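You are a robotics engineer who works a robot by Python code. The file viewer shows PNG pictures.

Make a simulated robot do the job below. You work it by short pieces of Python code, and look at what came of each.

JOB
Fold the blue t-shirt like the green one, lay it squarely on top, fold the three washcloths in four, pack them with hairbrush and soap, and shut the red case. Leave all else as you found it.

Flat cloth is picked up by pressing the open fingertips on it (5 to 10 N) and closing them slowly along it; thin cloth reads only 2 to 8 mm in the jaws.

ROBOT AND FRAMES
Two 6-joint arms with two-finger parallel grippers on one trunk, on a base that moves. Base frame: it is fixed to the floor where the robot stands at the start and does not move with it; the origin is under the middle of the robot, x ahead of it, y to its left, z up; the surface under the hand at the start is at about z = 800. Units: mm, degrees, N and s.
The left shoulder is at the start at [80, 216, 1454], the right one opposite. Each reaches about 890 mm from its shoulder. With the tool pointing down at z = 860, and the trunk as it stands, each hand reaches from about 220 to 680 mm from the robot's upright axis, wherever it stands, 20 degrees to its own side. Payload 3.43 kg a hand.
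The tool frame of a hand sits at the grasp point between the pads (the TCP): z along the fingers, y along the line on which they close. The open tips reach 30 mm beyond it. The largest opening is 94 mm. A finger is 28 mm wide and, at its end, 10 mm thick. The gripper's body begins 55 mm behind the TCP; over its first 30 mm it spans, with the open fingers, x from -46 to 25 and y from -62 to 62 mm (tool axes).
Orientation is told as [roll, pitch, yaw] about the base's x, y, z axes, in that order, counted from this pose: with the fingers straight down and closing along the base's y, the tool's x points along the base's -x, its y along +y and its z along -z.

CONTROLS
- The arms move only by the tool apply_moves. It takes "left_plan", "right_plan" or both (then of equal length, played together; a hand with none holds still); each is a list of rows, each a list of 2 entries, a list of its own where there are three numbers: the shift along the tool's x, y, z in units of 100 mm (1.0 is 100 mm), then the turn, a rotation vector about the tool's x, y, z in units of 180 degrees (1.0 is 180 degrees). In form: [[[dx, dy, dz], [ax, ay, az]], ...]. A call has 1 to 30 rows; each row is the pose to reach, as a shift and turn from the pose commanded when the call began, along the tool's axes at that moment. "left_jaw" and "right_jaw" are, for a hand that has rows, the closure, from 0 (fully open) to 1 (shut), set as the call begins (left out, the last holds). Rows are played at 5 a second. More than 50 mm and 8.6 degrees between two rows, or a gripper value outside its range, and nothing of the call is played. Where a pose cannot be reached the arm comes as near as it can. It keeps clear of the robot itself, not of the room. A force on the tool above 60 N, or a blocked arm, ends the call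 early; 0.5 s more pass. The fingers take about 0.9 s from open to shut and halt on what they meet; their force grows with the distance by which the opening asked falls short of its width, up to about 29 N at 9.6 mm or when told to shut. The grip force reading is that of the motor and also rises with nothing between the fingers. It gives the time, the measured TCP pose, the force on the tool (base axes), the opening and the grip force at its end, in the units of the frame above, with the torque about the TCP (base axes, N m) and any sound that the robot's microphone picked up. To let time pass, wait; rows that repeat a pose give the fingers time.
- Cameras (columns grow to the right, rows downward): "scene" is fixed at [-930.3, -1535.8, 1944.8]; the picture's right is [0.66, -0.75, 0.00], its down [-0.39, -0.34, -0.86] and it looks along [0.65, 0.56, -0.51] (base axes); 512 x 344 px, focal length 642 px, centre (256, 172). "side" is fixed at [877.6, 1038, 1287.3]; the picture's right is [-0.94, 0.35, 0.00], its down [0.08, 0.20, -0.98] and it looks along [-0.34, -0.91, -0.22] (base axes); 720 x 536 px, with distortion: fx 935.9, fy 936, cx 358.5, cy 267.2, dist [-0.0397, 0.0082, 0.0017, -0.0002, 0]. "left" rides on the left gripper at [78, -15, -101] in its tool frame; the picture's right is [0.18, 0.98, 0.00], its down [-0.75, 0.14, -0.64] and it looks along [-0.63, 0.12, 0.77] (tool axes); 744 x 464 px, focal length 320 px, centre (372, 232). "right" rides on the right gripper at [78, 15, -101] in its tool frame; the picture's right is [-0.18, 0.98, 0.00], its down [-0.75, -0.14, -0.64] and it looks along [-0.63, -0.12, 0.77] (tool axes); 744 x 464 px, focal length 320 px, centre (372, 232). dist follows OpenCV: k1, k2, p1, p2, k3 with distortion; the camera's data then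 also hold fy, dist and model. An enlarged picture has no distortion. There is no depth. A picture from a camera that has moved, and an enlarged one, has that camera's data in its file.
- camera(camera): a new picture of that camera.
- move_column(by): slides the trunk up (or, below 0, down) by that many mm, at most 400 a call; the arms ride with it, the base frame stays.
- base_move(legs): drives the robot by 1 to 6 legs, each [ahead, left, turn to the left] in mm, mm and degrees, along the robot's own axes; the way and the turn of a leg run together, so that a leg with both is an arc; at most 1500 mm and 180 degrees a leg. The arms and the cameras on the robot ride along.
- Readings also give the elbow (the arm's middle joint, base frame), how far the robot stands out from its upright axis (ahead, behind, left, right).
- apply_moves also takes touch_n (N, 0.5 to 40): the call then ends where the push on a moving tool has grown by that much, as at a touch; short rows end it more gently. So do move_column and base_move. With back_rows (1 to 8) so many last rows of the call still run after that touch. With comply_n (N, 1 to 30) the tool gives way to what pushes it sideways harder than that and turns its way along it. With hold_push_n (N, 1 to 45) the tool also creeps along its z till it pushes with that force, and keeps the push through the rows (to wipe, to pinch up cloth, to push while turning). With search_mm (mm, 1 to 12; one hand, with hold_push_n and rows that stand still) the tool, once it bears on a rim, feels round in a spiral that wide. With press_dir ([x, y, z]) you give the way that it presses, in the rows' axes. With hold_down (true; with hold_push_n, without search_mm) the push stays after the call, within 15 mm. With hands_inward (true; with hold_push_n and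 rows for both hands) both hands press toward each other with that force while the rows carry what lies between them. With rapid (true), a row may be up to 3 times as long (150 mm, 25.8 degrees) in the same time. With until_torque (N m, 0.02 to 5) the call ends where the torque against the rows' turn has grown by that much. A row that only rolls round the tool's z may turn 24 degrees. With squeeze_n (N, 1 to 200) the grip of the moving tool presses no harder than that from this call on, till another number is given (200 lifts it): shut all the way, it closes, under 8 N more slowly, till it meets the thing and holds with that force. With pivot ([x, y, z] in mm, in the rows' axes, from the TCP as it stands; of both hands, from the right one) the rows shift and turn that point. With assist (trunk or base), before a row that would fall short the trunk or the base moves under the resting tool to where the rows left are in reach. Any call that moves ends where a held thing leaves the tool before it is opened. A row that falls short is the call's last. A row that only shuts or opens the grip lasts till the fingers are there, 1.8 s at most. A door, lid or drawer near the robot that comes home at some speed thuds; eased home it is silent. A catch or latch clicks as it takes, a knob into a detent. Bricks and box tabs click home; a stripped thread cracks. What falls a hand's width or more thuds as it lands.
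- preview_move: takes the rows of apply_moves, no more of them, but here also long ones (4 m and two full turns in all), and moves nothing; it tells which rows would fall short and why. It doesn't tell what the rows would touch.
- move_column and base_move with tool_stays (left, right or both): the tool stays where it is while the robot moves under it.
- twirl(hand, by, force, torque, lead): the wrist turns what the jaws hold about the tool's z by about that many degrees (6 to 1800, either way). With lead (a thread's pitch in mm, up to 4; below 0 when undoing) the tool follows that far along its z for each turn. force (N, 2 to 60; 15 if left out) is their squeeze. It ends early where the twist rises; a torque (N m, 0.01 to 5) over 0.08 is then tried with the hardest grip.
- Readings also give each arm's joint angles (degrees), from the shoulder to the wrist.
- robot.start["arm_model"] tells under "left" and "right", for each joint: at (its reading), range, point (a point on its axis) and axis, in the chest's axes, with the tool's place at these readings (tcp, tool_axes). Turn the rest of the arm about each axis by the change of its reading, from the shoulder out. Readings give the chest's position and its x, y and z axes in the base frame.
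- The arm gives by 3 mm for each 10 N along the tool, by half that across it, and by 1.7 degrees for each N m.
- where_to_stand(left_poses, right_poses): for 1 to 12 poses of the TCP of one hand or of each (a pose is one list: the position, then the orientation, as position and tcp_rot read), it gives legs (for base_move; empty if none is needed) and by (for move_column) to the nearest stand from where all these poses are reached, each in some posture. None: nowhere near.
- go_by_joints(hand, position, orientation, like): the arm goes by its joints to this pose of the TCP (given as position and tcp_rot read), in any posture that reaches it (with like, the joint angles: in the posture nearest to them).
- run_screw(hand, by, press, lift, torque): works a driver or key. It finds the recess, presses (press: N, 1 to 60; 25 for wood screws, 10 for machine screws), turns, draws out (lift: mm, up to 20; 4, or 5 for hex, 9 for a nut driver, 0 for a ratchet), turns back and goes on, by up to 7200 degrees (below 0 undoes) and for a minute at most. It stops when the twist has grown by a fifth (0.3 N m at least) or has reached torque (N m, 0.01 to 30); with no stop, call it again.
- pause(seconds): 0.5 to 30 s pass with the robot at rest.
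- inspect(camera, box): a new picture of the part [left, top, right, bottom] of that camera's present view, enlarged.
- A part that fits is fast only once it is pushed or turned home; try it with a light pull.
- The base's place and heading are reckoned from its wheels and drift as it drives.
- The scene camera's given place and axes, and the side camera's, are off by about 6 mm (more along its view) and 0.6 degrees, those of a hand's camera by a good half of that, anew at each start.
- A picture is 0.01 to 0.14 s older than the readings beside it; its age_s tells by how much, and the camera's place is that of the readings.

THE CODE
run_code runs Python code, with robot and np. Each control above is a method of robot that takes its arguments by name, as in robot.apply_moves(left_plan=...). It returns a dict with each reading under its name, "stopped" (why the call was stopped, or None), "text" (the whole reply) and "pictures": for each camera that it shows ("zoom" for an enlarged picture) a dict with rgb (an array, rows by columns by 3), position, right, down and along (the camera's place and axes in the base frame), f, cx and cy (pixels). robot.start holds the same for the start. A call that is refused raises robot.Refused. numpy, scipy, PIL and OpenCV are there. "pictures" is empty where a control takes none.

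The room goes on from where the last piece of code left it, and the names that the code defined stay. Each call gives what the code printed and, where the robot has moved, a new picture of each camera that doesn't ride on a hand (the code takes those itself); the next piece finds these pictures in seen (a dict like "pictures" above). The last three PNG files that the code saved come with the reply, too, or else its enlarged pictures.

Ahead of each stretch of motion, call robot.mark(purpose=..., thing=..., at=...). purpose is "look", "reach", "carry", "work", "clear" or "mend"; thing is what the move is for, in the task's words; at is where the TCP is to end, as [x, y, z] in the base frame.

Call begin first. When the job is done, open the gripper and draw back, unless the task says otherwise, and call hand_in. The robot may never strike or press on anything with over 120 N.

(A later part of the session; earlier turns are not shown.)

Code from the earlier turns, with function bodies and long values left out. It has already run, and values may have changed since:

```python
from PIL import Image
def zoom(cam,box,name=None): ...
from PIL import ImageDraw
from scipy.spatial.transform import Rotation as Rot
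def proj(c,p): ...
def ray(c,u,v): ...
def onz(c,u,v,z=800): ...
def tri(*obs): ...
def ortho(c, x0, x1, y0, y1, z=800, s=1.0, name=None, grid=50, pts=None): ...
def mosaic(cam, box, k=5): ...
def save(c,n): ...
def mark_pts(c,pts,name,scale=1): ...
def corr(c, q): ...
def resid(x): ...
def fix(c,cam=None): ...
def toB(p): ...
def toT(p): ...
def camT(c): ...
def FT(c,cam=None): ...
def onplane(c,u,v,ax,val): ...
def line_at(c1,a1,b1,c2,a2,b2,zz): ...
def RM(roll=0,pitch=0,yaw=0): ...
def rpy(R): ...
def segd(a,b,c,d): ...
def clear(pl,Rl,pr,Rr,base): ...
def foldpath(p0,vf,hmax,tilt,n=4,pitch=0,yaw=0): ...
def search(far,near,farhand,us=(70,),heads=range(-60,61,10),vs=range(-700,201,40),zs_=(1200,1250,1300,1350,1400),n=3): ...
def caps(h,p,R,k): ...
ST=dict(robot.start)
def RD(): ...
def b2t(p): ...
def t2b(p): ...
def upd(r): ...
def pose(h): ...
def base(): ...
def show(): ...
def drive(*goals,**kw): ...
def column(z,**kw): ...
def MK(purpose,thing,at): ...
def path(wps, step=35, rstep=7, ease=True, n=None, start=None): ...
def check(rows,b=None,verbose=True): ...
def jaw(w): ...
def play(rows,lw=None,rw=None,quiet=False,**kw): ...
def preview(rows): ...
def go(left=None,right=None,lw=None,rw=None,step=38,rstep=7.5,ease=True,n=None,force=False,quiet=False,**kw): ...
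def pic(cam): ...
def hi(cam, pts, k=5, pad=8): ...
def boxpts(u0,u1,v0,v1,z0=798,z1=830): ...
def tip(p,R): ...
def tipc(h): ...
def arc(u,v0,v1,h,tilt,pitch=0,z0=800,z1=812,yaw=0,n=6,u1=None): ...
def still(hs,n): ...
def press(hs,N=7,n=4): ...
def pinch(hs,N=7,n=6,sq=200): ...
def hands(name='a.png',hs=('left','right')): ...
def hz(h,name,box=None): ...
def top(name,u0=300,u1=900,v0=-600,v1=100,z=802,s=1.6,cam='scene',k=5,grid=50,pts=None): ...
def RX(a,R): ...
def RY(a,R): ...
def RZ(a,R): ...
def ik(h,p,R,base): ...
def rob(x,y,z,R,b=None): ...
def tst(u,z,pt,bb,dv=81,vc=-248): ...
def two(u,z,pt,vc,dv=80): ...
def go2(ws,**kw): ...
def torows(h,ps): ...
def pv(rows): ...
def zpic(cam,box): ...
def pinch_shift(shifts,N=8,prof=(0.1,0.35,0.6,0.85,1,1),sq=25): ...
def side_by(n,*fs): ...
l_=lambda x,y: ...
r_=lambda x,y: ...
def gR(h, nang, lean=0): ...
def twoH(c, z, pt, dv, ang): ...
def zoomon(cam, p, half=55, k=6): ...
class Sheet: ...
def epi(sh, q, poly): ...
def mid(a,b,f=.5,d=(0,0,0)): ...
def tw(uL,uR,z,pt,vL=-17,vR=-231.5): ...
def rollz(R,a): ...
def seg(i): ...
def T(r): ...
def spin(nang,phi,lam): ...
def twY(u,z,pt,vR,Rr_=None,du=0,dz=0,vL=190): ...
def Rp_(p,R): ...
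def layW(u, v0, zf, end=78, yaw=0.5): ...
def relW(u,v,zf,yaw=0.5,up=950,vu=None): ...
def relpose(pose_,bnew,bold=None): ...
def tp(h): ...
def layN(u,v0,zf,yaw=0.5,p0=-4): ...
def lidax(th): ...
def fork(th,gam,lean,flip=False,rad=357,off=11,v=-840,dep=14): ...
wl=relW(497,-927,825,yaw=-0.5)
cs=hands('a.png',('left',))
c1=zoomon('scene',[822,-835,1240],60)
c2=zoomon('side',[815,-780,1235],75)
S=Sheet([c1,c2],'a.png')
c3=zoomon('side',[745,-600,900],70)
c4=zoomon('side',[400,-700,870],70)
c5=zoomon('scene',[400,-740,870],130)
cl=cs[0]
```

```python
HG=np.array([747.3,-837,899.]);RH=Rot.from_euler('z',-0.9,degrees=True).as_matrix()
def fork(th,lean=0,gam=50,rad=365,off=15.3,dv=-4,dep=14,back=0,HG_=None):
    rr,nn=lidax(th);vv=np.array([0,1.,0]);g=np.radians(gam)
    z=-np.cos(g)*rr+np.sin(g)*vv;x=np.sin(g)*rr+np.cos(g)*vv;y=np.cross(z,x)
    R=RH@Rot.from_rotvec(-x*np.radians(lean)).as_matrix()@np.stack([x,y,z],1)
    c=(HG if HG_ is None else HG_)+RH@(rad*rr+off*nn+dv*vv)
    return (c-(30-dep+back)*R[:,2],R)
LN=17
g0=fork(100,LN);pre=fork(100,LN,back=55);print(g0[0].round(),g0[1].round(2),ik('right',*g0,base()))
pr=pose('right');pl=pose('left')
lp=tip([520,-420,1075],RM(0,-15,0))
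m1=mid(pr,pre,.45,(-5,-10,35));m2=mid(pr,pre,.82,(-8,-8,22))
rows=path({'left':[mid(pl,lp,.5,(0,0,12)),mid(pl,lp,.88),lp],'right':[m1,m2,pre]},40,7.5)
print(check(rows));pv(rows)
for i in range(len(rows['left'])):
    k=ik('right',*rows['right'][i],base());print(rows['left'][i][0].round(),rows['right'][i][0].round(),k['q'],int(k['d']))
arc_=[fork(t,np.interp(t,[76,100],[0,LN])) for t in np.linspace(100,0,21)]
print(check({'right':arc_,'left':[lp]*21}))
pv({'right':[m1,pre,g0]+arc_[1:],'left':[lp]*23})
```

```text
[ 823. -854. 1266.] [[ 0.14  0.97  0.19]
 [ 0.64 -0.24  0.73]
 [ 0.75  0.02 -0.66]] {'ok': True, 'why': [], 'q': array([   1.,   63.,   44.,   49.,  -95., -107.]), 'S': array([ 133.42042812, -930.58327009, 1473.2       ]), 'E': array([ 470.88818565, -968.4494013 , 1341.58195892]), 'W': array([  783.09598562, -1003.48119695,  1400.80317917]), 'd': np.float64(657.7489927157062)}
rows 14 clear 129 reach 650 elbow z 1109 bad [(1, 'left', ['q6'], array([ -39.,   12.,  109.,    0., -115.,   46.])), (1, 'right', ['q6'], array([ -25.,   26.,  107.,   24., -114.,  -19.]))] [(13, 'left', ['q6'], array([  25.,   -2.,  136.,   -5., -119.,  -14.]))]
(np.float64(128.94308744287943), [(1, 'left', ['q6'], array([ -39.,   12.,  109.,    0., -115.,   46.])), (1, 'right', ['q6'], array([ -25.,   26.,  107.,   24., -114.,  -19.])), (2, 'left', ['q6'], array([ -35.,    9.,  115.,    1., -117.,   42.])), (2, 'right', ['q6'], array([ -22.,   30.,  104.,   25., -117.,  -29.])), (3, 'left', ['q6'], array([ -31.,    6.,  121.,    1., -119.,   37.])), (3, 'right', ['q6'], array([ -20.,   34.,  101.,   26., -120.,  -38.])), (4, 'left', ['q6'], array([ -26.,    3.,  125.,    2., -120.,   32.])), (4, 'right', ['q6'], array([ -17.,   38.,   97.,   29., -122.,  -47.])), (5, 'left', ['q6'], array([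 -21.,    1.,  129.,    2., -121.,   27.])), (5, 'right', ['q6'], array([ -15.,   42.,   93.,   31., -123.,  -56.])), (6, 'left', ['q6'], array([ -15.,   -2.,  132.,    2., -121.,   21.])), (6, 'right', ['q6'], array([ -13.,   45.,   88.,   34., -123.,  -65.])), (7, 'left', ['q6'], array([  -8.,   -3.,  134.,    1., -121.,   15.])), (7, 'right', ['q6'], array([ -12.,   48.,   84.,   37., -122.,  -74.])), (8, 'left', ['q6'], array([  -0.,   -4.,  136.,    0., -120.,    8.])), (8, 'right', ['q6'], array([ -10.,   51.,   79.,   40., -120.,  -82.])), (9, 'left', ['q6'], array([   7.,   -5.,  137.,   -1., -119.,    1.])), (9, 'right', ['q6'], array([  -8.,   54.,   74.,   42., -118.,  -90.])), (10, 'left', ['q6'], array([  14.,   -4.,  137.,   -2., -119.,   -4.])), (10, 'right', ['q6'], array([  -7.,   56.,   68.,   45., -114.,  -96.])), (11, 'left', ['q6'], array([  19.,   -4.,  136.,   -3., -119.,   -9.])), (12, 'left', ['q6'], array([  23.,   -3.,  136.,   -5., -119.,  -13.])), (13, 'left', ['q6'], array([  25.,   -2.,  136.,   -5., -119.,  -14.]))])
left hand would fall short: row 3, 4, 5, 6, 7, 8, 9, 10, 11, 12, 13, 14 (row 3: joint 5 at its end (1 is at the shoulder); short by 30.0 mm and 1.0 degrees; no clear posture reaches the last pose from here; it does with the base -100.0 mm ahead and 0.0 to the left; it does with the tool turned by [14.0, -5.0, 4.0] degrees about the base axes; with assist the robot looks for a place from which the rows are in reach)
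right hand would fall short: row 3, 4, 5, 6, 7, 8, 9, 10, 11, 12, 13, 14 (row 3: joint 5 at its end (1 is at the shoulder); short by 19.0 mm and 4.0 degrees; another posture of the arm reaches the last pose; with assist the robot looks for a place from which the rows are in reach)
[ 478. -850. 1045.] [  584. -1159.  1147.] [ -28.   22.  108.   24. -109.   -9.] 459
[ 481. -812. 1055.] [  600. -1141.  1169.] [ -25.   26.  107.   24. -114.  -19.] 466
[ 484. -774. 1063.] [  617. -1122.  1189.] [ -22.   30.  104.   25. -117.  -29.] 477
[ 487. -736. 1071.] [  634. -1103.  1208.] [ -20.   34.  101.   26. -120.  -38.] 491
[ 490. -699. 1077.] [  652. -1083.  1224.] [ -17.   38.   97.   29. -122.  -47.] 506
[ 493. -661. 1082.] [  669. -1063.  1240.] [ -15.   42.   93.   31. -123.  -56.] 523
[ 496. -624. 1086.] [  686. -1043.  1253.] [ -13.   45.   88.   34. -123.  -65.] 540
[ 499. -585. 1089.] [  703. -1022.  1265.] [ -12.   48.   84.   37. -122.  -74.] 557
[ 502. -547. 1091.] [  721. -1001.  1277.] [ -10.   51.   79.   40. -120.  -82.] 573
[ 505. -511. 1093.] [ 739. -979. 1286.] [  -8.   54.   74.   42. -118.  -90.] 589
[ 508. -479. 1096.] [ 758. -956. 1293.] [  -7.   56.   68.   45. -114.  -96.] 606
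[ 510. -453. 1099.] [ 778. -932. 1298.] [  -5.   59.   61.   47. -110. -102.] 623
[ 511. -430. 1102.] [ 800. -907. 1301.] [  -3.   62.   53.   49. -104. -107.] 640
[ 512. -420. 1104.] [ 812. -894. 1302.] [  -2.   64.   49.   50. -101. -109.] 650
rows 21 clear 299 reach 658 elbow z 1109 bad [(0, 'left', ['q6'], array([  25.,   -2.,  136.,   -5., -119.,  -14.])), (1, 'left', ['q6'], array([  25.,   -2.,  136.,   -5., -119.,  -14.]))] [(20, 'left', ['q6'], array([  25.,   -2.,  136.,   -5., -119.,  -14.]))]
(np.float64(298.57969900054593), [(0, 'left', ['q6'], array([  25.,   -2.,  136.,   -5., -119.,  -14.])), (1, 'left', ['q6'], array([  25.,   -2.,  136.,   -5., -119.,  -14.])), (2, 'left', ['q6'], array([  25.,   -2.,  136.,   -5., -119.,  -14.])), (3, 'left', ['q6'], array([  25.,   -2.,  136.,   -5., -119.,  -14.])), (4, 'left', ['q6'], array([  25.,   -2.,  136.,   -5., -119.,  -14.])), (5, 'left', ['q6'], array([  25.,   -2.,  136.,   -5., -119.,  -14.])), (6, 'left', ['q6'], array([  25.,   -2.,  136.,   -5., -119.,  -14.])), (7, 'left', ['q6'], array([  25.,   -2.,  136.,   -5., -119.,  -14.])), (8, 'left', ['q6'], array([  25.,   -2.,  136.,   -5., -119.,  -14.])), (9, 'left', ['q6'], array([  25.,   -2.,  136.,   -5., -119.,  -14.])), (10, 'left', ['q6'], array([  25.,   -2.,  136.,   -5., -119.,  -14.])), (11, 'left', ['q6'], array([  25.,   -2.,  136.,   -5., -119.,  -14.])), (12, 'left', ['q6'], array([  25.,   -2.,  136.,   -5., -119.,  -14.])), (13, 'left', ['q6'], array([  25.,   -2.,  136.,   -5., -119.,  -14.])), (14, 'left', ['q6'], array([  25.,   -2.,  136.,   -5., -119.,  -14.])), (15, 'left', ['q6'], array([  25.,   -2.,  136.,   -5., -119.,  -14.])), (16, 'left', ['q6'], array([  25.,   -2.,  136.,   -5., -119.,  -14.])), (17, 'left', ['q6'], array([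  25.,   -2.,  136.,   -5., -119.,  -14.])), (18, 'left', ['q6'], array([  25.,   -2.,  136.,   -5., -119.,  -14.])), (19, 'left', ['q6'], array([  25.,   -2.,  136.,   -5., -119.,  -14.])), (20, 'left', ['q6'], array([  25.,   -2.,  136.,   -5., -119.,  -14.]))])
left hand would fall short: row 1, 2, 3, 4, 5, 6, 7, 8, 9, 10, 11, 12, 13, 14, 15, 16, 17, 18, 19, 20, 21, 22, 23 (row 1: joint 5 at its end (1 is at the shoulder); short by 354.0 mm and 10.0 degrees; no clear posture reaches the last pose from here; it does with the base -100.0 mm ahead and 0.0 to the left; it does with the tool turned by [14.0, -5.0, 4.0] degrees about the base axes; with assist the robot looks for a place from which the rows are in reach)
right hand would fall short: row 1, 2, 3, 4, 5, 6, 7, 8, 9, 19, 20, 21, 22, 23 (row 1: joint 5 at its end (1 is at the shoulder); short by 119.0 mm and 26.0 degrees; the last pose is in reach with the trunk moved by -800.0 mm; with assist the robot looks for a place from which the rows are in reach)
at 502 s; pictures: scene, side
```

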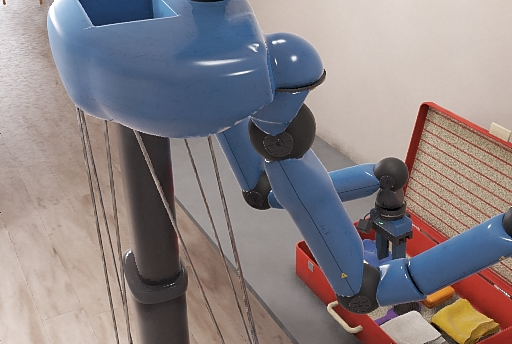

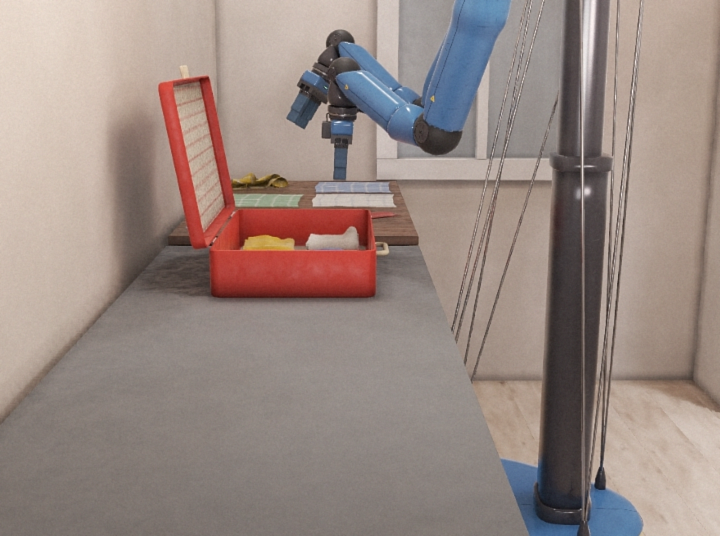

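```python
lp=tip([530,-425,1005],RM(0,-18,0))
def ln(q,a): return (q[0],RY(a,q[1]))
m1=ln(mid(pr,pre,.45,(-5,-10,30)),-19);m2=ln(mid(pr,pre,.82,(-8,-8,20)),-10)
rows=path({'left':[ln(mid(pl,lp,.5,(0,0,0)),-5),ln(mid(pl,lp,.88),-2),lp],'right':[m1,m2,pre]},40,7.5)
print(check(rows));pv(rows)
for i in range(len(rows['left'])):
    k=ik('right',*rows['right'][i],base());print(rows['left'][i][0].round(),ik('left',*rows['left'][i],base())['q'][4],rows['right'][i][0].round(),k['q'],int(k['d']))
print(check({'right':arc_,'left':[lp]*21}))
pv({'right':[rows['right'][2],m1,m2,pre,g0]+arc_[1:],'left':[rows['left'][2],rows['left'][6],rows['left'][10]]+[lp]*22})
for t,q in zip(np.linspace(100,0,21),arc_):
    k=ik('right',*q,base());print(t,q[0].round(),k['q'],k['E'].round(),k['W'].round(),(q[0]+q[1]@[78,15,-101]).round())
```

```text
rows 15 clear 131 reach 650 elbow z 1109 bad [] 
(np.float64(131.45242934481445), [])
every row is in reach
[ 479. -848. 1040.] -111.0 [  585. -1157.  1147.] [ -28.   21.  109.   25. -107.   -9.] 457
[ 483. -806. 1039.] -112.0 [  604. -1137.  1169.] [ -26.   24.  108.   27. -110.  -19.] 460
[ 487. -765. 1039.] -111.0 [  622. -1116.  1190.] [ -23.   27.  107.   30. -111.  -28.] 465
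[ 491. -725. 1038.] -110.0 [  640. -1096.  1208.] [ -21.   29.  106.   32. -111.  -37.] 470
[ 495. -687. 1038.] -108.0 [  658. -1076.  1225.] [ -19.   32.  104.   34. -110.  -45.] 476
[ 499. -651. 1037.] -105.0 [  675. -1056.  1239.] [ -17.   33.  103.   37. -109.  -54.] 482
[ 502. -615. 1036.] -104.0 [  692. -1036.  1252.] [ -15.   37.   99.   38. -110.  -62.] 499
[ 506. -579. 1036.] -103.0 [  708. -1017.  1264.] [ -13.   41.   94.   39. -111.  -70.] 517
[ 509. -545. 1035.] -102.0 [ 724. -997. 1275.] [ -11.   44.   89.   41. -111.  -78.] 537
[ 512. -514. 1035.] -101.0 [ 740. -978. 1284.] [  -9.   47.   84.   43. -111.  -85.] 556
[ 515. -487. 1034.] -101.0 [ 755. -958. 1290.] [  -7.   51.   78.   45. -109.  -91.] 576
[ 517. -465. 1034.] -100.0 [ 771. -940. 1295.] [  -6.   54.   71.   47. -108.  -97.] 597
[ 519. -447. 1034.] -101.0 [ 788. -921. 1299.] [  -4.   58.   63.   48. -106. -103.] 618
[ 520. -431. 1034.] -101.0 [ 804. -903. 1302.] [  -3.   62.   54.   49. -103. -107.] 639
[ 521. -425. 1034.] -101.0 [ 812. -894. 1302.] [  -2.   64.   49.   50. -101. -109.] 650
rows 21 clear 271 reach 658 elbow z 1109 bad [] 
(np.float64(270.53327920134757), [])
right hand would fall short: row 21, 22, 23, 24, 25 (row 21: the arm would meet the robot's body; short by 26.0 mm and 4.0 degrees; the last pose is in reach with the trunk moved by -800.0 mm; with assist the robot looks for a place from which the rows are in reach)
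100.0 [ 823. -854. 1266.] [   1.   63.   44.   49.  -95. -107.] [ 471. -968. 1342.] [  783. -1003.  1401.] [ 829. -881. 1392.]
95.0 [ 791. -854. 1272.] [   1.   56.   59.   51. -101. -109.] [ 452. -969. 1301.] [  753. -1006.  1403.] [ 793. -881. 1397.]
90.0 [ 760. -853. 1274.] [   0.   50.   71.   53. -105. -110.] [ 434. -970. 1271.] [  722. -1007.  1404.] [ 757. -881. 1399.]
85.0 [ 728. -853. 1274.] [  -0.   46.   80.   55. -108. -110.] [ 415. -970. 1246.] [  691. -1008.  1402.] [ 720. -881. 1399.]
80.0 [ 696. -852. 1271.] [  -1.   41.   89.   56. -111. -110.] [ 396. -970. 1224.] [  661. -1009.  1399.] [ 684. -880. 1396.]
75.0 [ 665. -852. 1265.] [  -1.   36.   97.   58. -112. -109.] [ 374. -968. 1203.] [  628. -1008.  1393.] [ 646. -879. 1390.]
70.0 [ 633. -851. 1257.] [  -2.   30.  106.   58. -111. -107.] [ 343. -966. 1177.] [  586. -1008.  1381.] [ 604. -878. 1379.]
65.0 [ 602. -851. 1246.] [  -3.   23.  115.   58. -110. -104.] [ 307. -963. 1155.] [  544. -1007.  1365.] [ 563. -878. 1365.]
60.0 [ 573. -851. 1232.] [  -4.   16.  121.   58. -107.  -99.] [ 268. -958. 1136.] [  504. -1007.  1346.] [ 523. -877. 1347.]
55.0 [ 544. -850. 1215.] [  -5.    9.  127.   58. -104.  -93.] [ 225. -951. 1121.] [  466. -1006.  1323.] [ 485. -876. 1326.]
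50.0 [ 518. -850. 1196.] [ -6.   1. 131.  58. -99. -86.] [ 178. -942. 1112.] [  430. -1005.  1297.] [ 448. -876. 1301.]
45.0 [ 493. -849. 1175.] [ -8.  -6. 133.  59. -94. -77.] [ 130. -930. 1109.] [  397. -1005.  1268.] [ 415. -875. 1274.]
40.0 [ 469. -849. 1152.] [-10. -14. 133.  61. -89. -66.] [  85. -915. 1113.] [  366. -1004.  1237.] [ 383. -875. 1244.]
35.0 [ 448. -849. 1127.] [-12. -20. 132.  64. -84. -54.] [  47. -900. 1121.] [  338. -1004.  1202.] [ 355. -874. 1211.]
30.0 [ 430. -848. 1100.] [-14. -26. 129.  68. -81. -41.] [  19. -884. 1131.] [  313. -1003.  1166.] [ 329. -874. 1175.]
25.0 [ 413. -848. 1071.] [-17. -29. 124.  73. -78. -28.] [   1. -870. 1139.] [  292. -1003.  1127.] [ 306. -874. 1138.]
20.0 [ 400. -848. 1042.] [-19. -31. 118.  78. -78. -14.] [  -6. -859. 1145.] [  273. -1003.  1087.] [ 287. -873. 1098.]
15.0 [ 389. -848. 1011.] [-22. -32. 110.  82. -78.  -2.] [  -4. -851. 1145.] [  259. -1003.  1045.] [ 272. -873. 1058.]
10.0 [ 380. -847.  979.] [-24. -31. 101.  87. -80.  11.] [   5. -850. 1142.] [  248. -1002.  1002.] [ 260. -873. 1016.]
5.0 [ 375. -847.  947.] [-26. -28.  91.  90. -82.  23.] [  20. -855. 1136.] [  241. -1002.   958.] [ 251. -873.  973.]
0.0 [ 372. -847.  914.] [-27. -24.  79.  94. -85.  35.] [  41. -867. 1127.] [  238. -1002.   914.] [ 247. -873.  929.]
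at 502 s; pictures: scene, side
```

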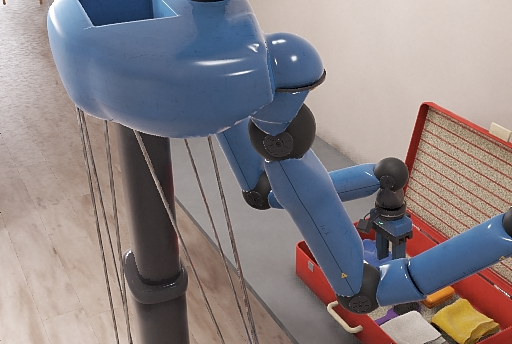

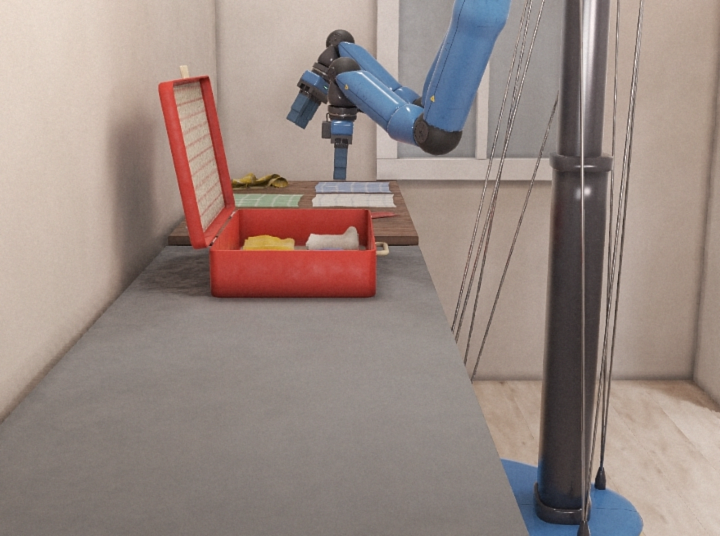

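```python
def trial(gf,lf,label):
    ths=np.linspace(100,0,21)
    A=[fork(t,lf(t),gam=gf(t)) for t in ths];pre_=fork(100,lf(100),gam=gf(100),back=55)
    a1=ln(mid(pr,pre_,.45,(-5,-10,30)),-19);a2=ln(mid(pr,pre_,.82,(-8,-8,20)),-10)
    print(label,[int(x) for x in ik('right',*A[16],base())['E']],max(int(ik('right',*q,base())['d']) for q in A),end=' ')
    pv({'right':[rows['right'][2],a1,a2,pre_]+A,'left':[rows['left'][2],rows['left'][6],rows['left'][10]]+[lp]*22})
l0=lambda t:np.interp(t,[76,100],[0,LN])
for g in(56,62,68): trial(lambda t:g,l0,'gam %d'%g)
trial(lambda t:50,lambda t:np.interp(t,[0,40,76,100],[-15,-15,0,LN]),'gam50 lean-15')
trial(lambda t:60,lambda t:np.interp(t,[0,40,76,100],[-12,-12,0,LN]),'gam60 lean-12')
trial(lambda t:50,lambda t:np.interp(t,[0,40,76,100],[15,15,0,LN]),'gam50 lean+15')
```

```text
gam 56 [14, -865, 1135] 658 right hand would fall short: row 21, 22, 23, 24, 25 (row 21: the arm would meet the robot's body; short by 20.0 mm and 3.0 degrees; the last pose is in reach with the trunk moved by -800.0 mm; with assist the robot looks for a place from which the rows are in reach)
gam 62 [34, -874, 1127] 659 right hand would fall short: row 22, 23, 24, 25 (row 22: the arm would meet the robot's body; short by 31.0 mm and 5.0 degrees; another posture of the arm reaches the last pose; with assist the robot looks for a place from which the rows are in reach)
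gam 68 [53, -885, 1120] 660 every row is in reach
gam50 lean-15 [1, -876, 1138] 657 right hand would fall short: row 23, 24, 25 (row 23: the arm would meet the robot's body; short by 35.0 mm and 5.0 degrees; the last pose is in reach with the trunk moved by -750.0 mm; with assist the robot looks for a place from which the rows are in reach)
gam60 lean-12 [33, -881, 1126] 658 right hand would fall short: row 23, 24, 25 (row 23: the arm would meet the robot's body; short by 33.0 mm and 5.0 degrees; the last pose is in reach with the trunk moved by -750.0 mm; with assist the robot looks for a place from which the rows are in reach)
gam50 lean+15 [-5, -856, 1144] 657 right hand would fall short: row 20, 21, 22, 23, 24, 25 (row 20: the arm would meet the robot's body; short by 15.0 mm and 2.0 degrees; another posture of the arm reaches the last pose; with assist the robot looks for a place from which the rows are in reach)
at 502 s; pictures: scene, side
```

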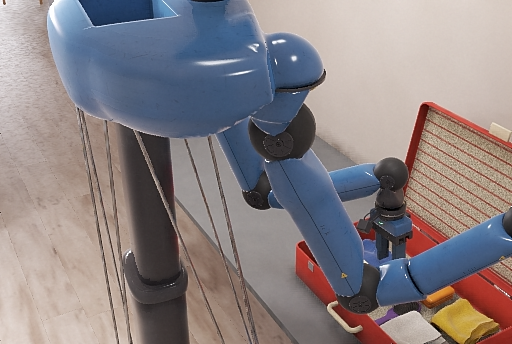

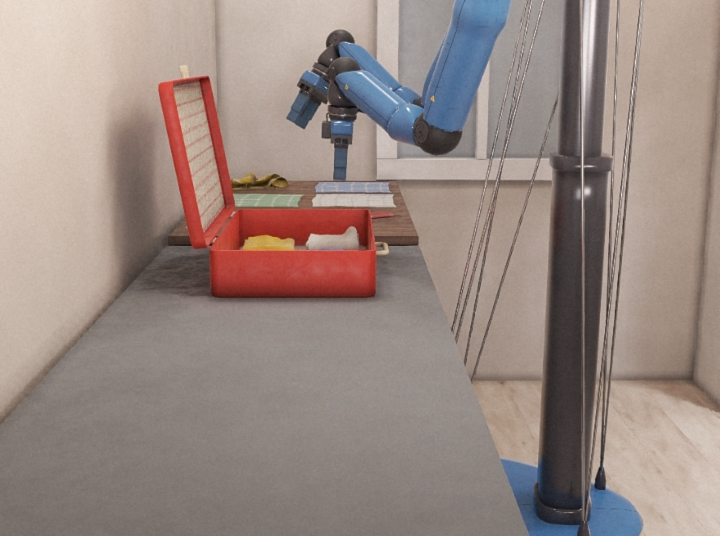

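```python
def elb(q):
    b_=base();E=ik('right',*q,b_)['E'];return Rot.from_euler('z',-b_[2],degrees=True).apply(E-[b_[0],b_[1],0])[1]
def trial(g,le,dv):
    ths=np.linspace(100,0,21);lf=lambda t:np.interp(t,[0,20,45,76,100],[le,le,0,0,LN])
    A=[fork(t,lf(t),gam=g,dv=dv) for t in ths];pre_=fork(100,lf(100),gam=g,dv=dv,back=55)
    a1=ln(mid(pr,pre_,.45,(-5,-10,30)),-19);a2=ln(mid(pr,pre_,.82,(-8,-8,20)),-10)
    print(g,le,dv,'elbow',[int(elb(q)) for q in A[14:]],max(int(ik('right',*q,base())['d']) for q in A),end=' ')
    out=[fork(0,le,gam=g,dv=dv,back=b) for b in(25,55)]
    print([int(elb(q)) for q in out],end=' ')
    pv({'right':[rows['right'][2],a1,a2,pre_]+A+out,'left':[rows['left'][2],rows['left'][6],rows['left'][10]]+[lp]*24})
for g,le,dv in((64,0,4),(64,-8,4),(62,-8,8),(66,0,8),(66,-6,4),(60,-10,10),(64,-6,10)): trial(g,le,dv)
```

```text
64 0 4 elbow [-194, -185, -179, -174, -174, -177, -186] 658 [-179, -175] right hand would fall short: row 23, 27 (row 23: the arm would meet the robot's body; short by 12.0 mm and 2.0 degrees; the last pose is in reach with the trunk moved by -800.0 mm; with assist the robot looks for a place from which the rows are in reach)
64 -8 4 elbow [-198, -190, -184, -177, -174, -174, -179] 658 [-168, -160] right hand would fall short: row 26, 27 (row 26: the arm would meet the robot's body; short by 19.0 mm and 0.0 degrees; the last pose is in reach with the trunk moved by -750.0 mm; with assist the robot looks for a place from which the rows are in reach)
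62 -8 8 elbow [-197, -190, -183, -177, -173, -173, -177] 657 [-164, -153] right hand would fall short: row 24, 25, 26, 27 (row 24: the arm would meet the robot's body; short by 27.0 mm and 4.0 degrees; the last pose is in reach with the trunk moved by -750.0 mm; with assist the robot looks for a place from which the rows are in reach)
66 0 8 elbow [-196, -188, -182, -178, -178, -181, -189] 658 [-183, -180] every row is in reach
66 -6 4 elbow [-198, -191, -184, -179, -176, -178, -183] 659 [-175, -170] right hand would fall short: row 26, 27 (row 26: the arm would meet the robot's body; short by 8.0 mm and 0.0 degrees; the last pose is in reach with the trunk moved by -750.0 mm; with assist the robot looks for a place from which the rows are in reach)
60 -10 10 elbow [-198, -191, -184, -177, -173, -171, -175] 657 [-158, -144] right hand would fall short: row 24, 25, 26, 27 (row 24: the arm would meet the robot's body; short by 24.0 mm and 4.0 degrees; the last pose is in reach with the trunk moved by -750.0 mm; with assist the robot looks for a place from which the rows are in reach)
64 -6 10 elbow [-198, -190, -184, -178, -176, -176, -181] 657 [-171, -162] right hand would fall short: row 26, 27 (row 26: the arm would meet the robot's body; short by 12.0 mm and 0.0 degrees; the last pose is in reach with the trunk moved by -750.0 mm; with assist the robot looks for a place from which the rows are in reach)
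at 502 s; pictures: scene, side
```

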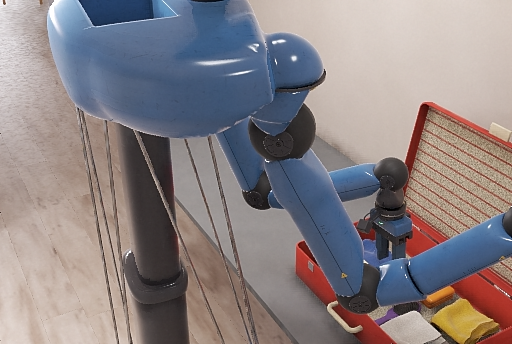

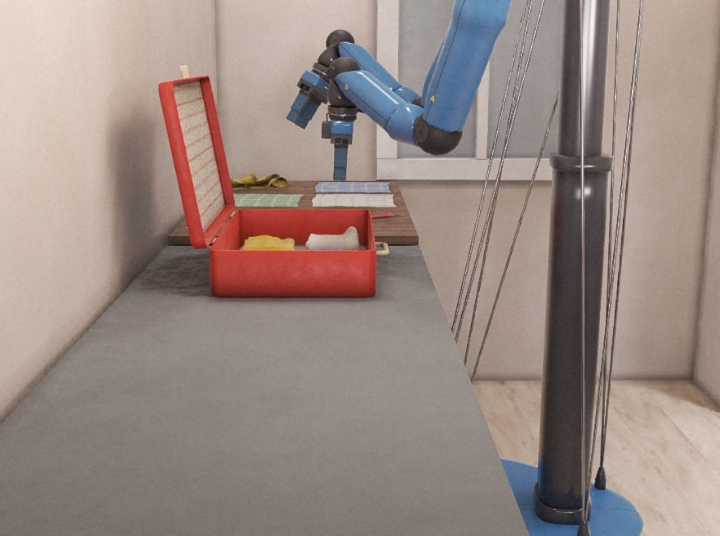

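```python
print(ST['trunk travel left (down, up)'])
def elb2(q,b_):
    k=ik('right',*q,b_);return int(Rot.from_euler('z',-b_[2],degrees=True).apply(k['E']-[b_[0],b_[1],0])[1]) if 'E' in k else None
b0=base()
for b_ in((b0[0],b0[1],b0[2],1503),(b0[0],b0[1],b0[2],1473),(b0[0]-10,b0[1],b0[2],1503),(b0[0],b0[1]-15,b0[2],1503),(b0[0]-70,b0[1],b0[2],1473)):
  print(np.round(b_))
  for g,dv in((56,0),(62,-4),(64,-2),(66,-4)):
    A=[fork(t,np.interp(t,[76,100],[0,LN]),gam=g,dv=dv) for t in np.linspace(100,0,21)]
    print('  ',g,dv,[elb2(q,b_) for q in A[14:]],int(ik('right',*A[0],b_)['d']),min(ik('right',*q,b_).get('q',[0]*6)[4] for q in A))
```

```text
[-805.0, 35.0]
[  84. -706.   -8. 1503.]
   56 0 [-187, -178, -171, -166, -166, -172, -183] 662 -108.0
   62 -4 [-190, -182, -176, -173, -174, -180, -192] 664 -106.0
   64 -2 [-192, -185, -179, -176, -178, -184, -195] 665 -106.0
   66 -4 [-194, -187, -181, -179, -181, -187, -199] 666 -105.0
[  84. -706.   -8. 1473.]
   56 0 [-188, -177, -169, -163, -161, -164, -173] 657 -110.0
   62 -4 [-190, -181, -174, -169, -168, -172, -181] 659 -108.0
   64 -2 [-193, -184, -177, -173, -172, -176, -185] 659 -107.0
   66 -4 [-194, -186, -179, -175, -175, -179, -188] 660 -106.0
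[  74. -706.   -8. 1503.]
   56 0 [-191, -183, -176, -173, -173, -178, -189] 672 -107.0
   62 -4 [-194, -187, -181, -178, -179, -185, -197] 674 -106.0
   64 -2 [-196, -189, -184, -181, -183, -188, -200] 674 -105.0
   66 -4 [-198, -191, -186, -184, -186, -191, -203] 675 -105.0
[  84. -721.   -8. 1503.]
   56 0 [-193, -185, -179, -175, -174, -178, -187] 660 -107.0
   62 -4 [-194, -186, -181, -178, -178, -183, -193] 662 -105.0
   64 -2 [-195, -189, -183, -181, -181, -186, -196] 663 -104.0
   66 -4 [-196, -190, -185, -182, -183, -188, -198] 664 -104.0
[  14. -706.   -8. 1473.]
   56 0 [-209, -204, -199, -197, -196, -198, -204] 726 -104.0
   62 -4 [-212, -207, -202, -200, -200, -203, -209] 727 -103.0
   64 -2 [-213, -208, -204, -202, -202, -205, -211] 727 -102.0
   66 -4 [-214, -209, -206, -204, -204, -207, -214] 728 -102.0
at 502 s; pictures: none, as the robot has not moved
```

```python
GA,LE,DV,RA=68,-6,2,366
lf=lambda t:float(np.interp(t,[0,15,45,76,100],[LE,LE,0,0,LN]))
FK=lambda t,**k: fork(t,k.pop('lean',lf(t)),gam=GA,dv=k.pop('dv',DV),rad=k.pop('rad',RA),**k)
pre=FK(100,back=62,rad=RA+3)
pr=pose('right');pl=pose('left')
m1=ln(mid(pr,pre,.45,(-8,-10,38)),-15);m2=ln(mid(pr,pre,.82,(-10,-8,24)),-7)
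rows=path({'left':[ln(mid(pl,lp,.5,(0,0,0)),-5),ln(mid(pl,lp,.88),-2),lp],'right':[m1,m2,pre]},40,7.5)
mc,bad=check(rows)
A=[FK(t) for t in np.linspace(100,0,21)];print([int(elb(q)) for q in A[14:]],ik('right',*A[0],base())['d'])
ok1=pv({'right':[rows['right'][2],m1,m2,pre]+A,'left':[rows['left'][2],rows['left'][6],rows['left'][10]]+[lp]*22})
# clearance of hand corners from the open lid
def lidco(p,th,HG_=None):
    rr,nn=lidax(th);d=RH.T@(p-(HG if HG_ is None else HG_));return np.array([d@rr,d[1],d@nn])
def handpts(q,w):
    p,R=q;L=[[14*sx,sy*(w/2+t),30] for sx in(1,-1) for sy in(1,-1) for t in(0,10)]+[[x,y,z] for x in(-27,25) for y in(-62,0,62) for z in(-55,-85)]+[[-49,y,z] for y in(-22,22) for z in(-58,-113)]
    return [p+R@np.array(a,float) for a in L]
def lidclear(q,w,th):
    out=[]
    for a in handpts(q,w):
        c=lidco(a,th);out.append(np.linalg.norm([max(c[0]-341,0),max(abs(c[1])-260,0),max(-c[2],c[2]-29,0)]))
    return min(out)
print([int(lidclear(q,40,100)) for q in rows['right']],[int(lidclear(q,20,t)) for q,t in zip(A,np.linspace(100,0,21))])
ok2=pv(rows)
if ok1 and ok2 and not bad and min(lidclear(q,40,100) for q in rows['right'])>18:
    MK('reach','tab of the red case lid',FK(100)[0])
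    r=play(rows,rw=40)
    cs=hands('a.png',('right',))
    c1=zoomon('scene',[815,-870,1270],110);c2=zoomon('side',[815,-850,1265],80);S=Sheet([c1,c2],'b.png')
```

```text
rows 16 clear 132 reach 652 elbow z 1109 bad [(2, 'right', ['q6'], array([ -24.,   29.,  104.,   32., -114.,  -29.])), (3, 'right', ['q6'], array([ -23.,   32.,  102.,   36., -115.,  -38.]))] [(7, 'right', ['q6'], array([ -17.,   42.,   89.,   49., -113.,  -70.]))]
[-199, -191, -185, -181, -178, -180, -185] 659.8441820369968
every row is in reach
[164, 147, 132, 118, 105, 92, 78, 67, 56, 48, 41, 36, 32, 31, 33, 33] [4, 5, 5, 6, 6, 6, 6, 6, 6, 6, 6, 6, 6, 6, 6, 6, 6, 6, 6, 6, 6]
every row is in reach
at 502 s; pictures: scene, side
```

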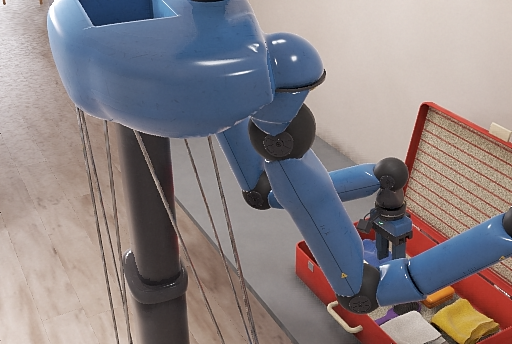

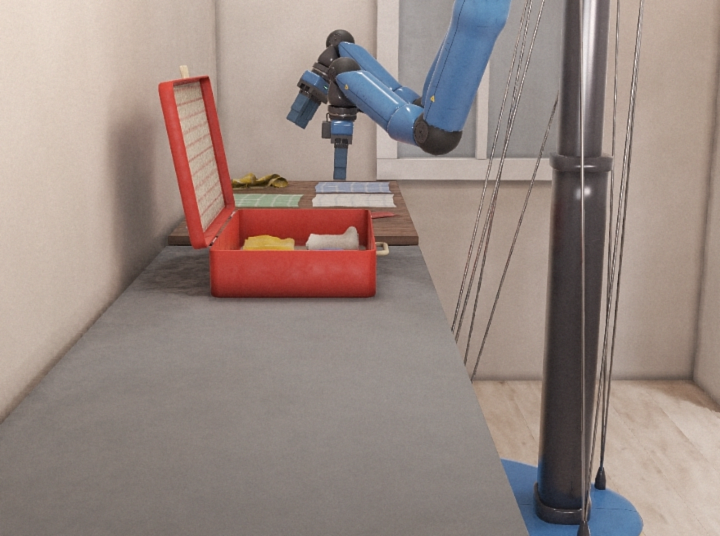

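```python
m1=ln(mid(pr,pre,.45,(-8,-10,38)),-21);m2=ln(mid(pr,pre,.82,(-10,-8,24)),-9)
rows=path({'left':[ln(mid(pl,lp,.5,(0,0,0)),-5),ln(mid(pl,lp,.88),-2),lp],'right':[m1,m2,pre]},40,7.5)
mc,bad=check(rows);cl_=[int(lidclear(q,40,100)) for q in rows['right']];print(cl_)
if pv(rows) and not bad and min(cl_)>18:
    MK('reach','tab of the red case lid',FK(100)[0])
    r=play(rows,rw=40)
    cs=hands('a.png',('right',))
    c1=zoomon('scene',[815,-870,1270],110);c2=zoomon('side',[815,-850,1265],80);S=Sheet([c1,c2],'b.png')
```

```text
rows 17 clear 132 reach 652 elbow z 1109 bad [] 
[164, 147, 132, 119, 106, 93, 81, 70, 60, 52, 45, 40, 35, 32, 31, 33, 33]
every row is in reach
t 506.8 stopped None base [  84.2 -705.9   -7.9 1473.2]
  left [ 519.2 -425.  1032.9] [ -0.1 -18.3   0.1] F [ 1.1 -1.3 -1.2] w 43.9 g 0.0
  right [ 807.9 -904.8 1291.8] [  -7.6   65.8 -113.6] F [ 1.4 -1.2 -1.6] w 39.0 g 0.1
at 507 s; pictures: scene, side, a.png, b.png
```

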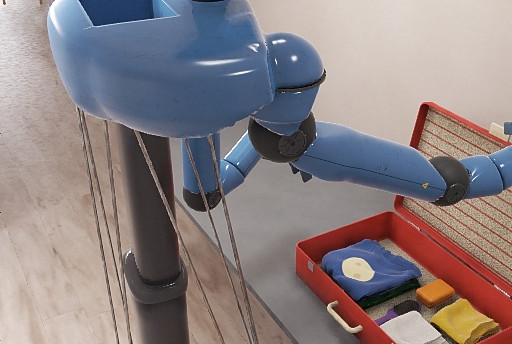

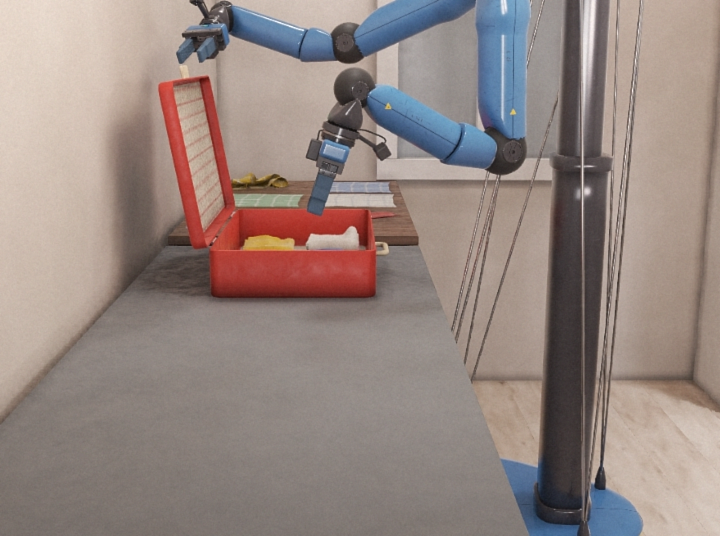

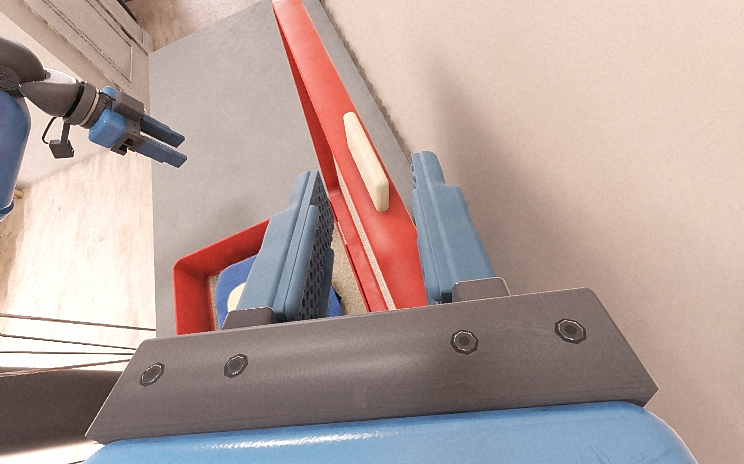

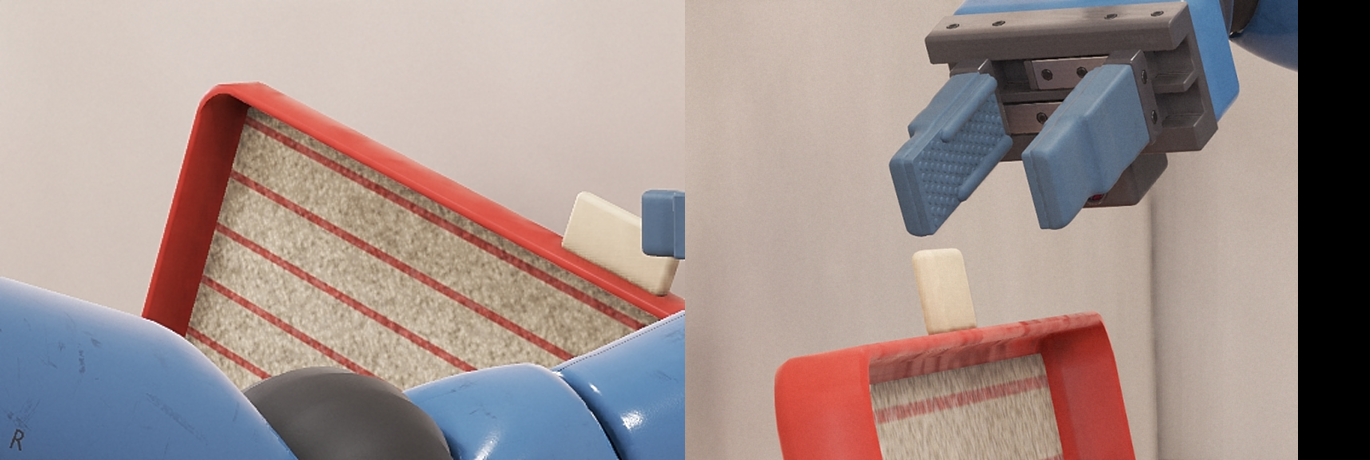

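```python
def lidpt(rad,v,off,th,HG_=None):
    rr,nn=lidax(th);return (HG if HG_ is None else HG_)+RH@(rad*rr+off*nn+v*np.array([0,1.,0]))
def tabpts(th,HG_=None): return [lidpt(r_,v_,o_,th,HG_) for r_ in(341,368.5) for v_ in(-30,30) for o_ in(11.3,19.3)]
def overlay(c,pts,k=1,col=(0,255,0)):
    I=Image.fromarray(c['rgb']).resize((c['rgb'].shape[1]*k,c['rgb'].shape[0]*k),Image.BICUBIC);D=ImageDraw.Draw(I)
    for p in pts:
        x,y=proj(c,np.array(p,float))*k;D.ellipse([x-2,y-2,x+2,y+2],fill=col)
    return I
zr=zpic('right',[280,90,480,250])
overlay(zr,tabpts(100)+tipc('right'),1).save('a.png');print(zr['rgb'].shape)
overlay(c2,tabpts(100)+tipc('right'),2).save('b.png')
```

```text
(464, 744, 3)
at 507 s; pictures: a.png, b.png
```

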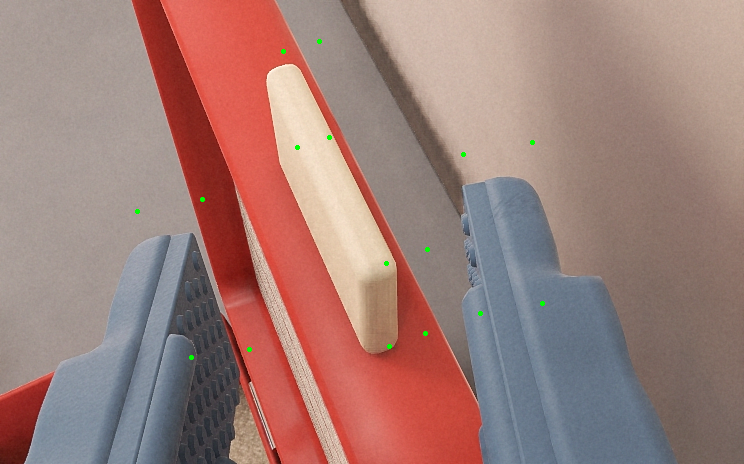

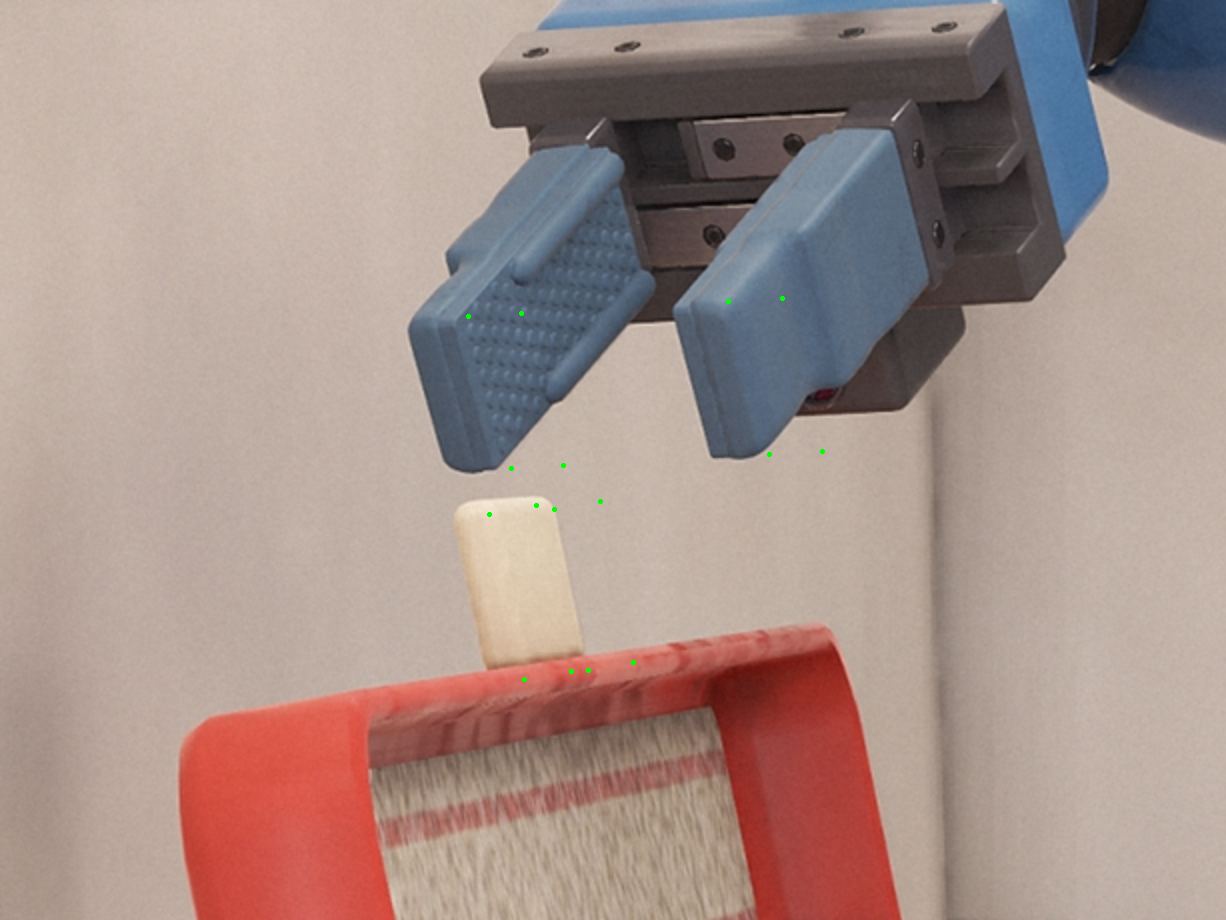

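```python
HG=np.array([745,-837,899.5]);RA=368
g0=FK(99.8,lean=LN)
r=go(right=[g0],step=18)
cs=hands('a.png',('right',))
c1=zoomon('scene',[815,-870,1270],110);c2=zoomon('side',[815,-850,1265],70);S=Sheet([c1,c2],'b.png')
```

```text
rows 5 clear 323 reach 656 elbow z 1312 bad [] 
t 508.4 stopped None base [  84.1 -706.    -7.9 1473.2]
  left [ 519.2 -425.  1033. ] [ -0.1 -18.3   0.1] F [ 1.2 -1.3 -1.2] w 43.9 g 0.1
  right [ 818.9 -850.2 1265.5] [  -7.5   66.3 -113.5] F [ 3.5 -0.2 -0.6] w 39.0 g 0.0
at 508 s; pictures: scene, side, a.png, b.png
```

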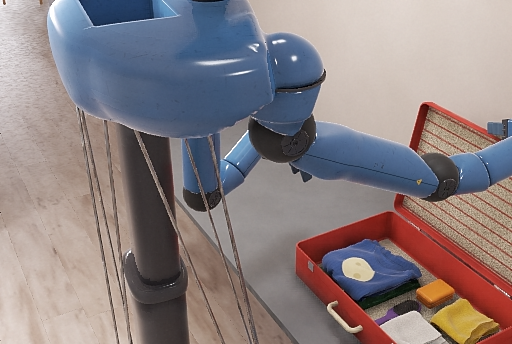

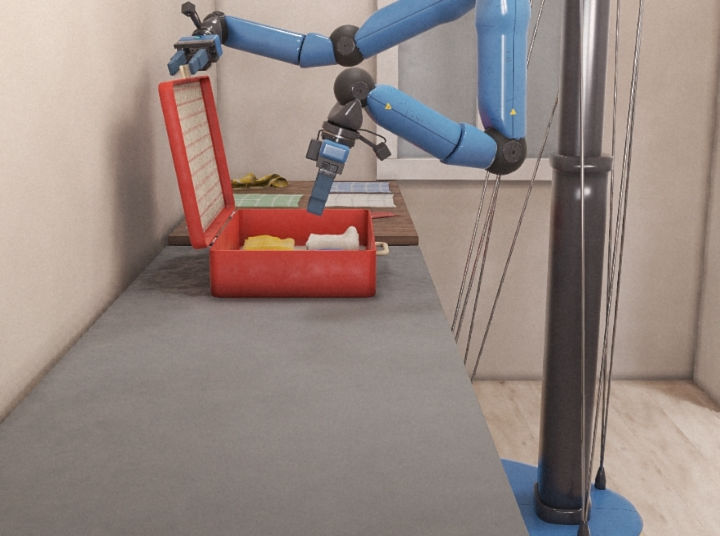

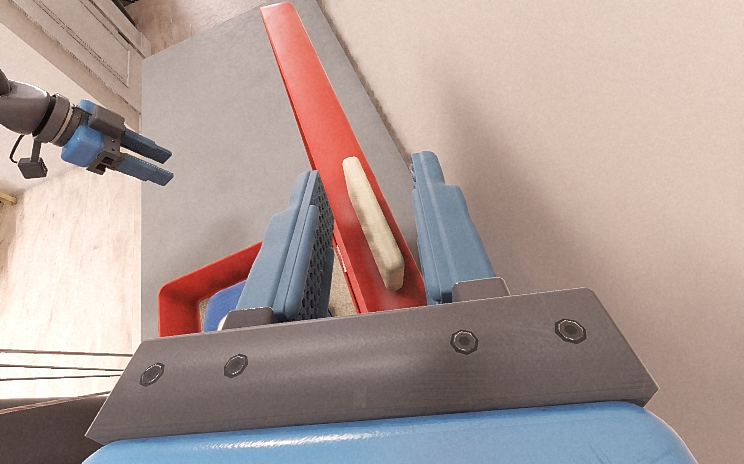

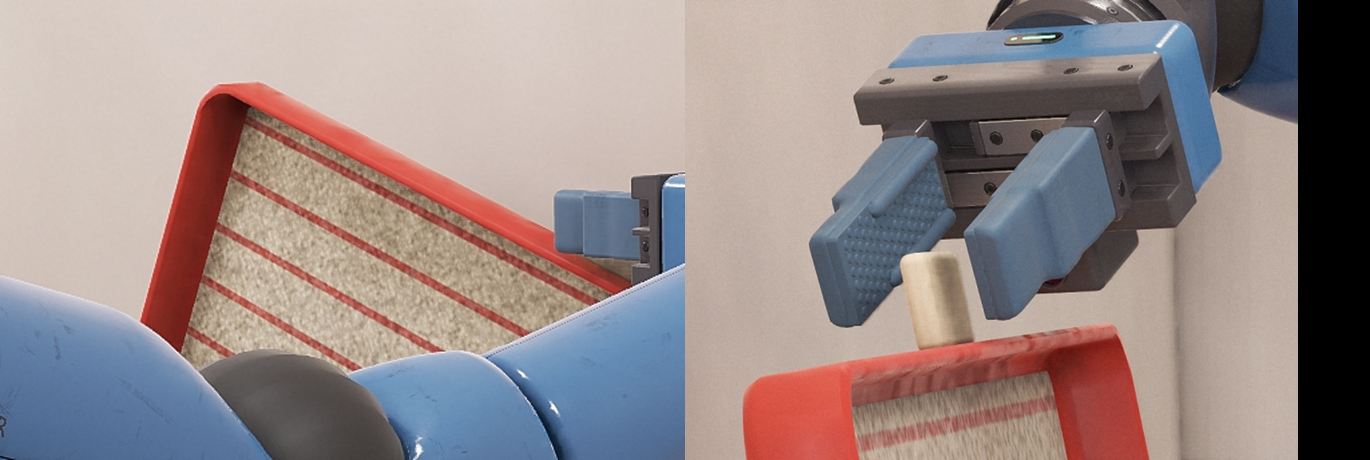

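```python
MK('work','lid of the red case',FK(0)[0])
r=play(still(['right'],1),rw=0,squeeze_n=11)
ths=[98.8,96.5,93.5,90,86.5,83,79.5,76.5,75]
r=play({'right':[FK(t) for t in ths]})
cs=hands('a.png',('right',))
c1=zoomon('scene',[660,-870,1240],140);c2=zoomon('side',FK(75)[0],70);S=Sheet([c1,c2],'b.png')
```

```text
t 511.2 stopped None base [  84.2 -705.9   -7.9 1473.2]
  left [ 519.2 -425.  1033. ] [ -0.1 -18.3   0.1] F [ 1.1 -1.3 -1.2] w 43.9 g 0.1
  right [ 818.6 -850.4 1266.3] [  -8.1   66.3 -113.5] F [ 3.9 -1.7 -0.2] w 22.5 g 9.0
t 513.5 stopped None base [  84.1 -706.    -7.9 1473.2]
  left [ 519.1 -425.3 1033.2] [ -0.1 -18.3   0.1] F [ 1.2 -1.3 -1.2] w 43.9 g 0.1
  right [ 662.2 -848.5 1264.6] [ 35.2  63.4 -59. ] F [ 3.7 -1.5 -0.8] w 12.4 g 9.7
at 513 s; pictures: scene, side, a.png, b.png
```

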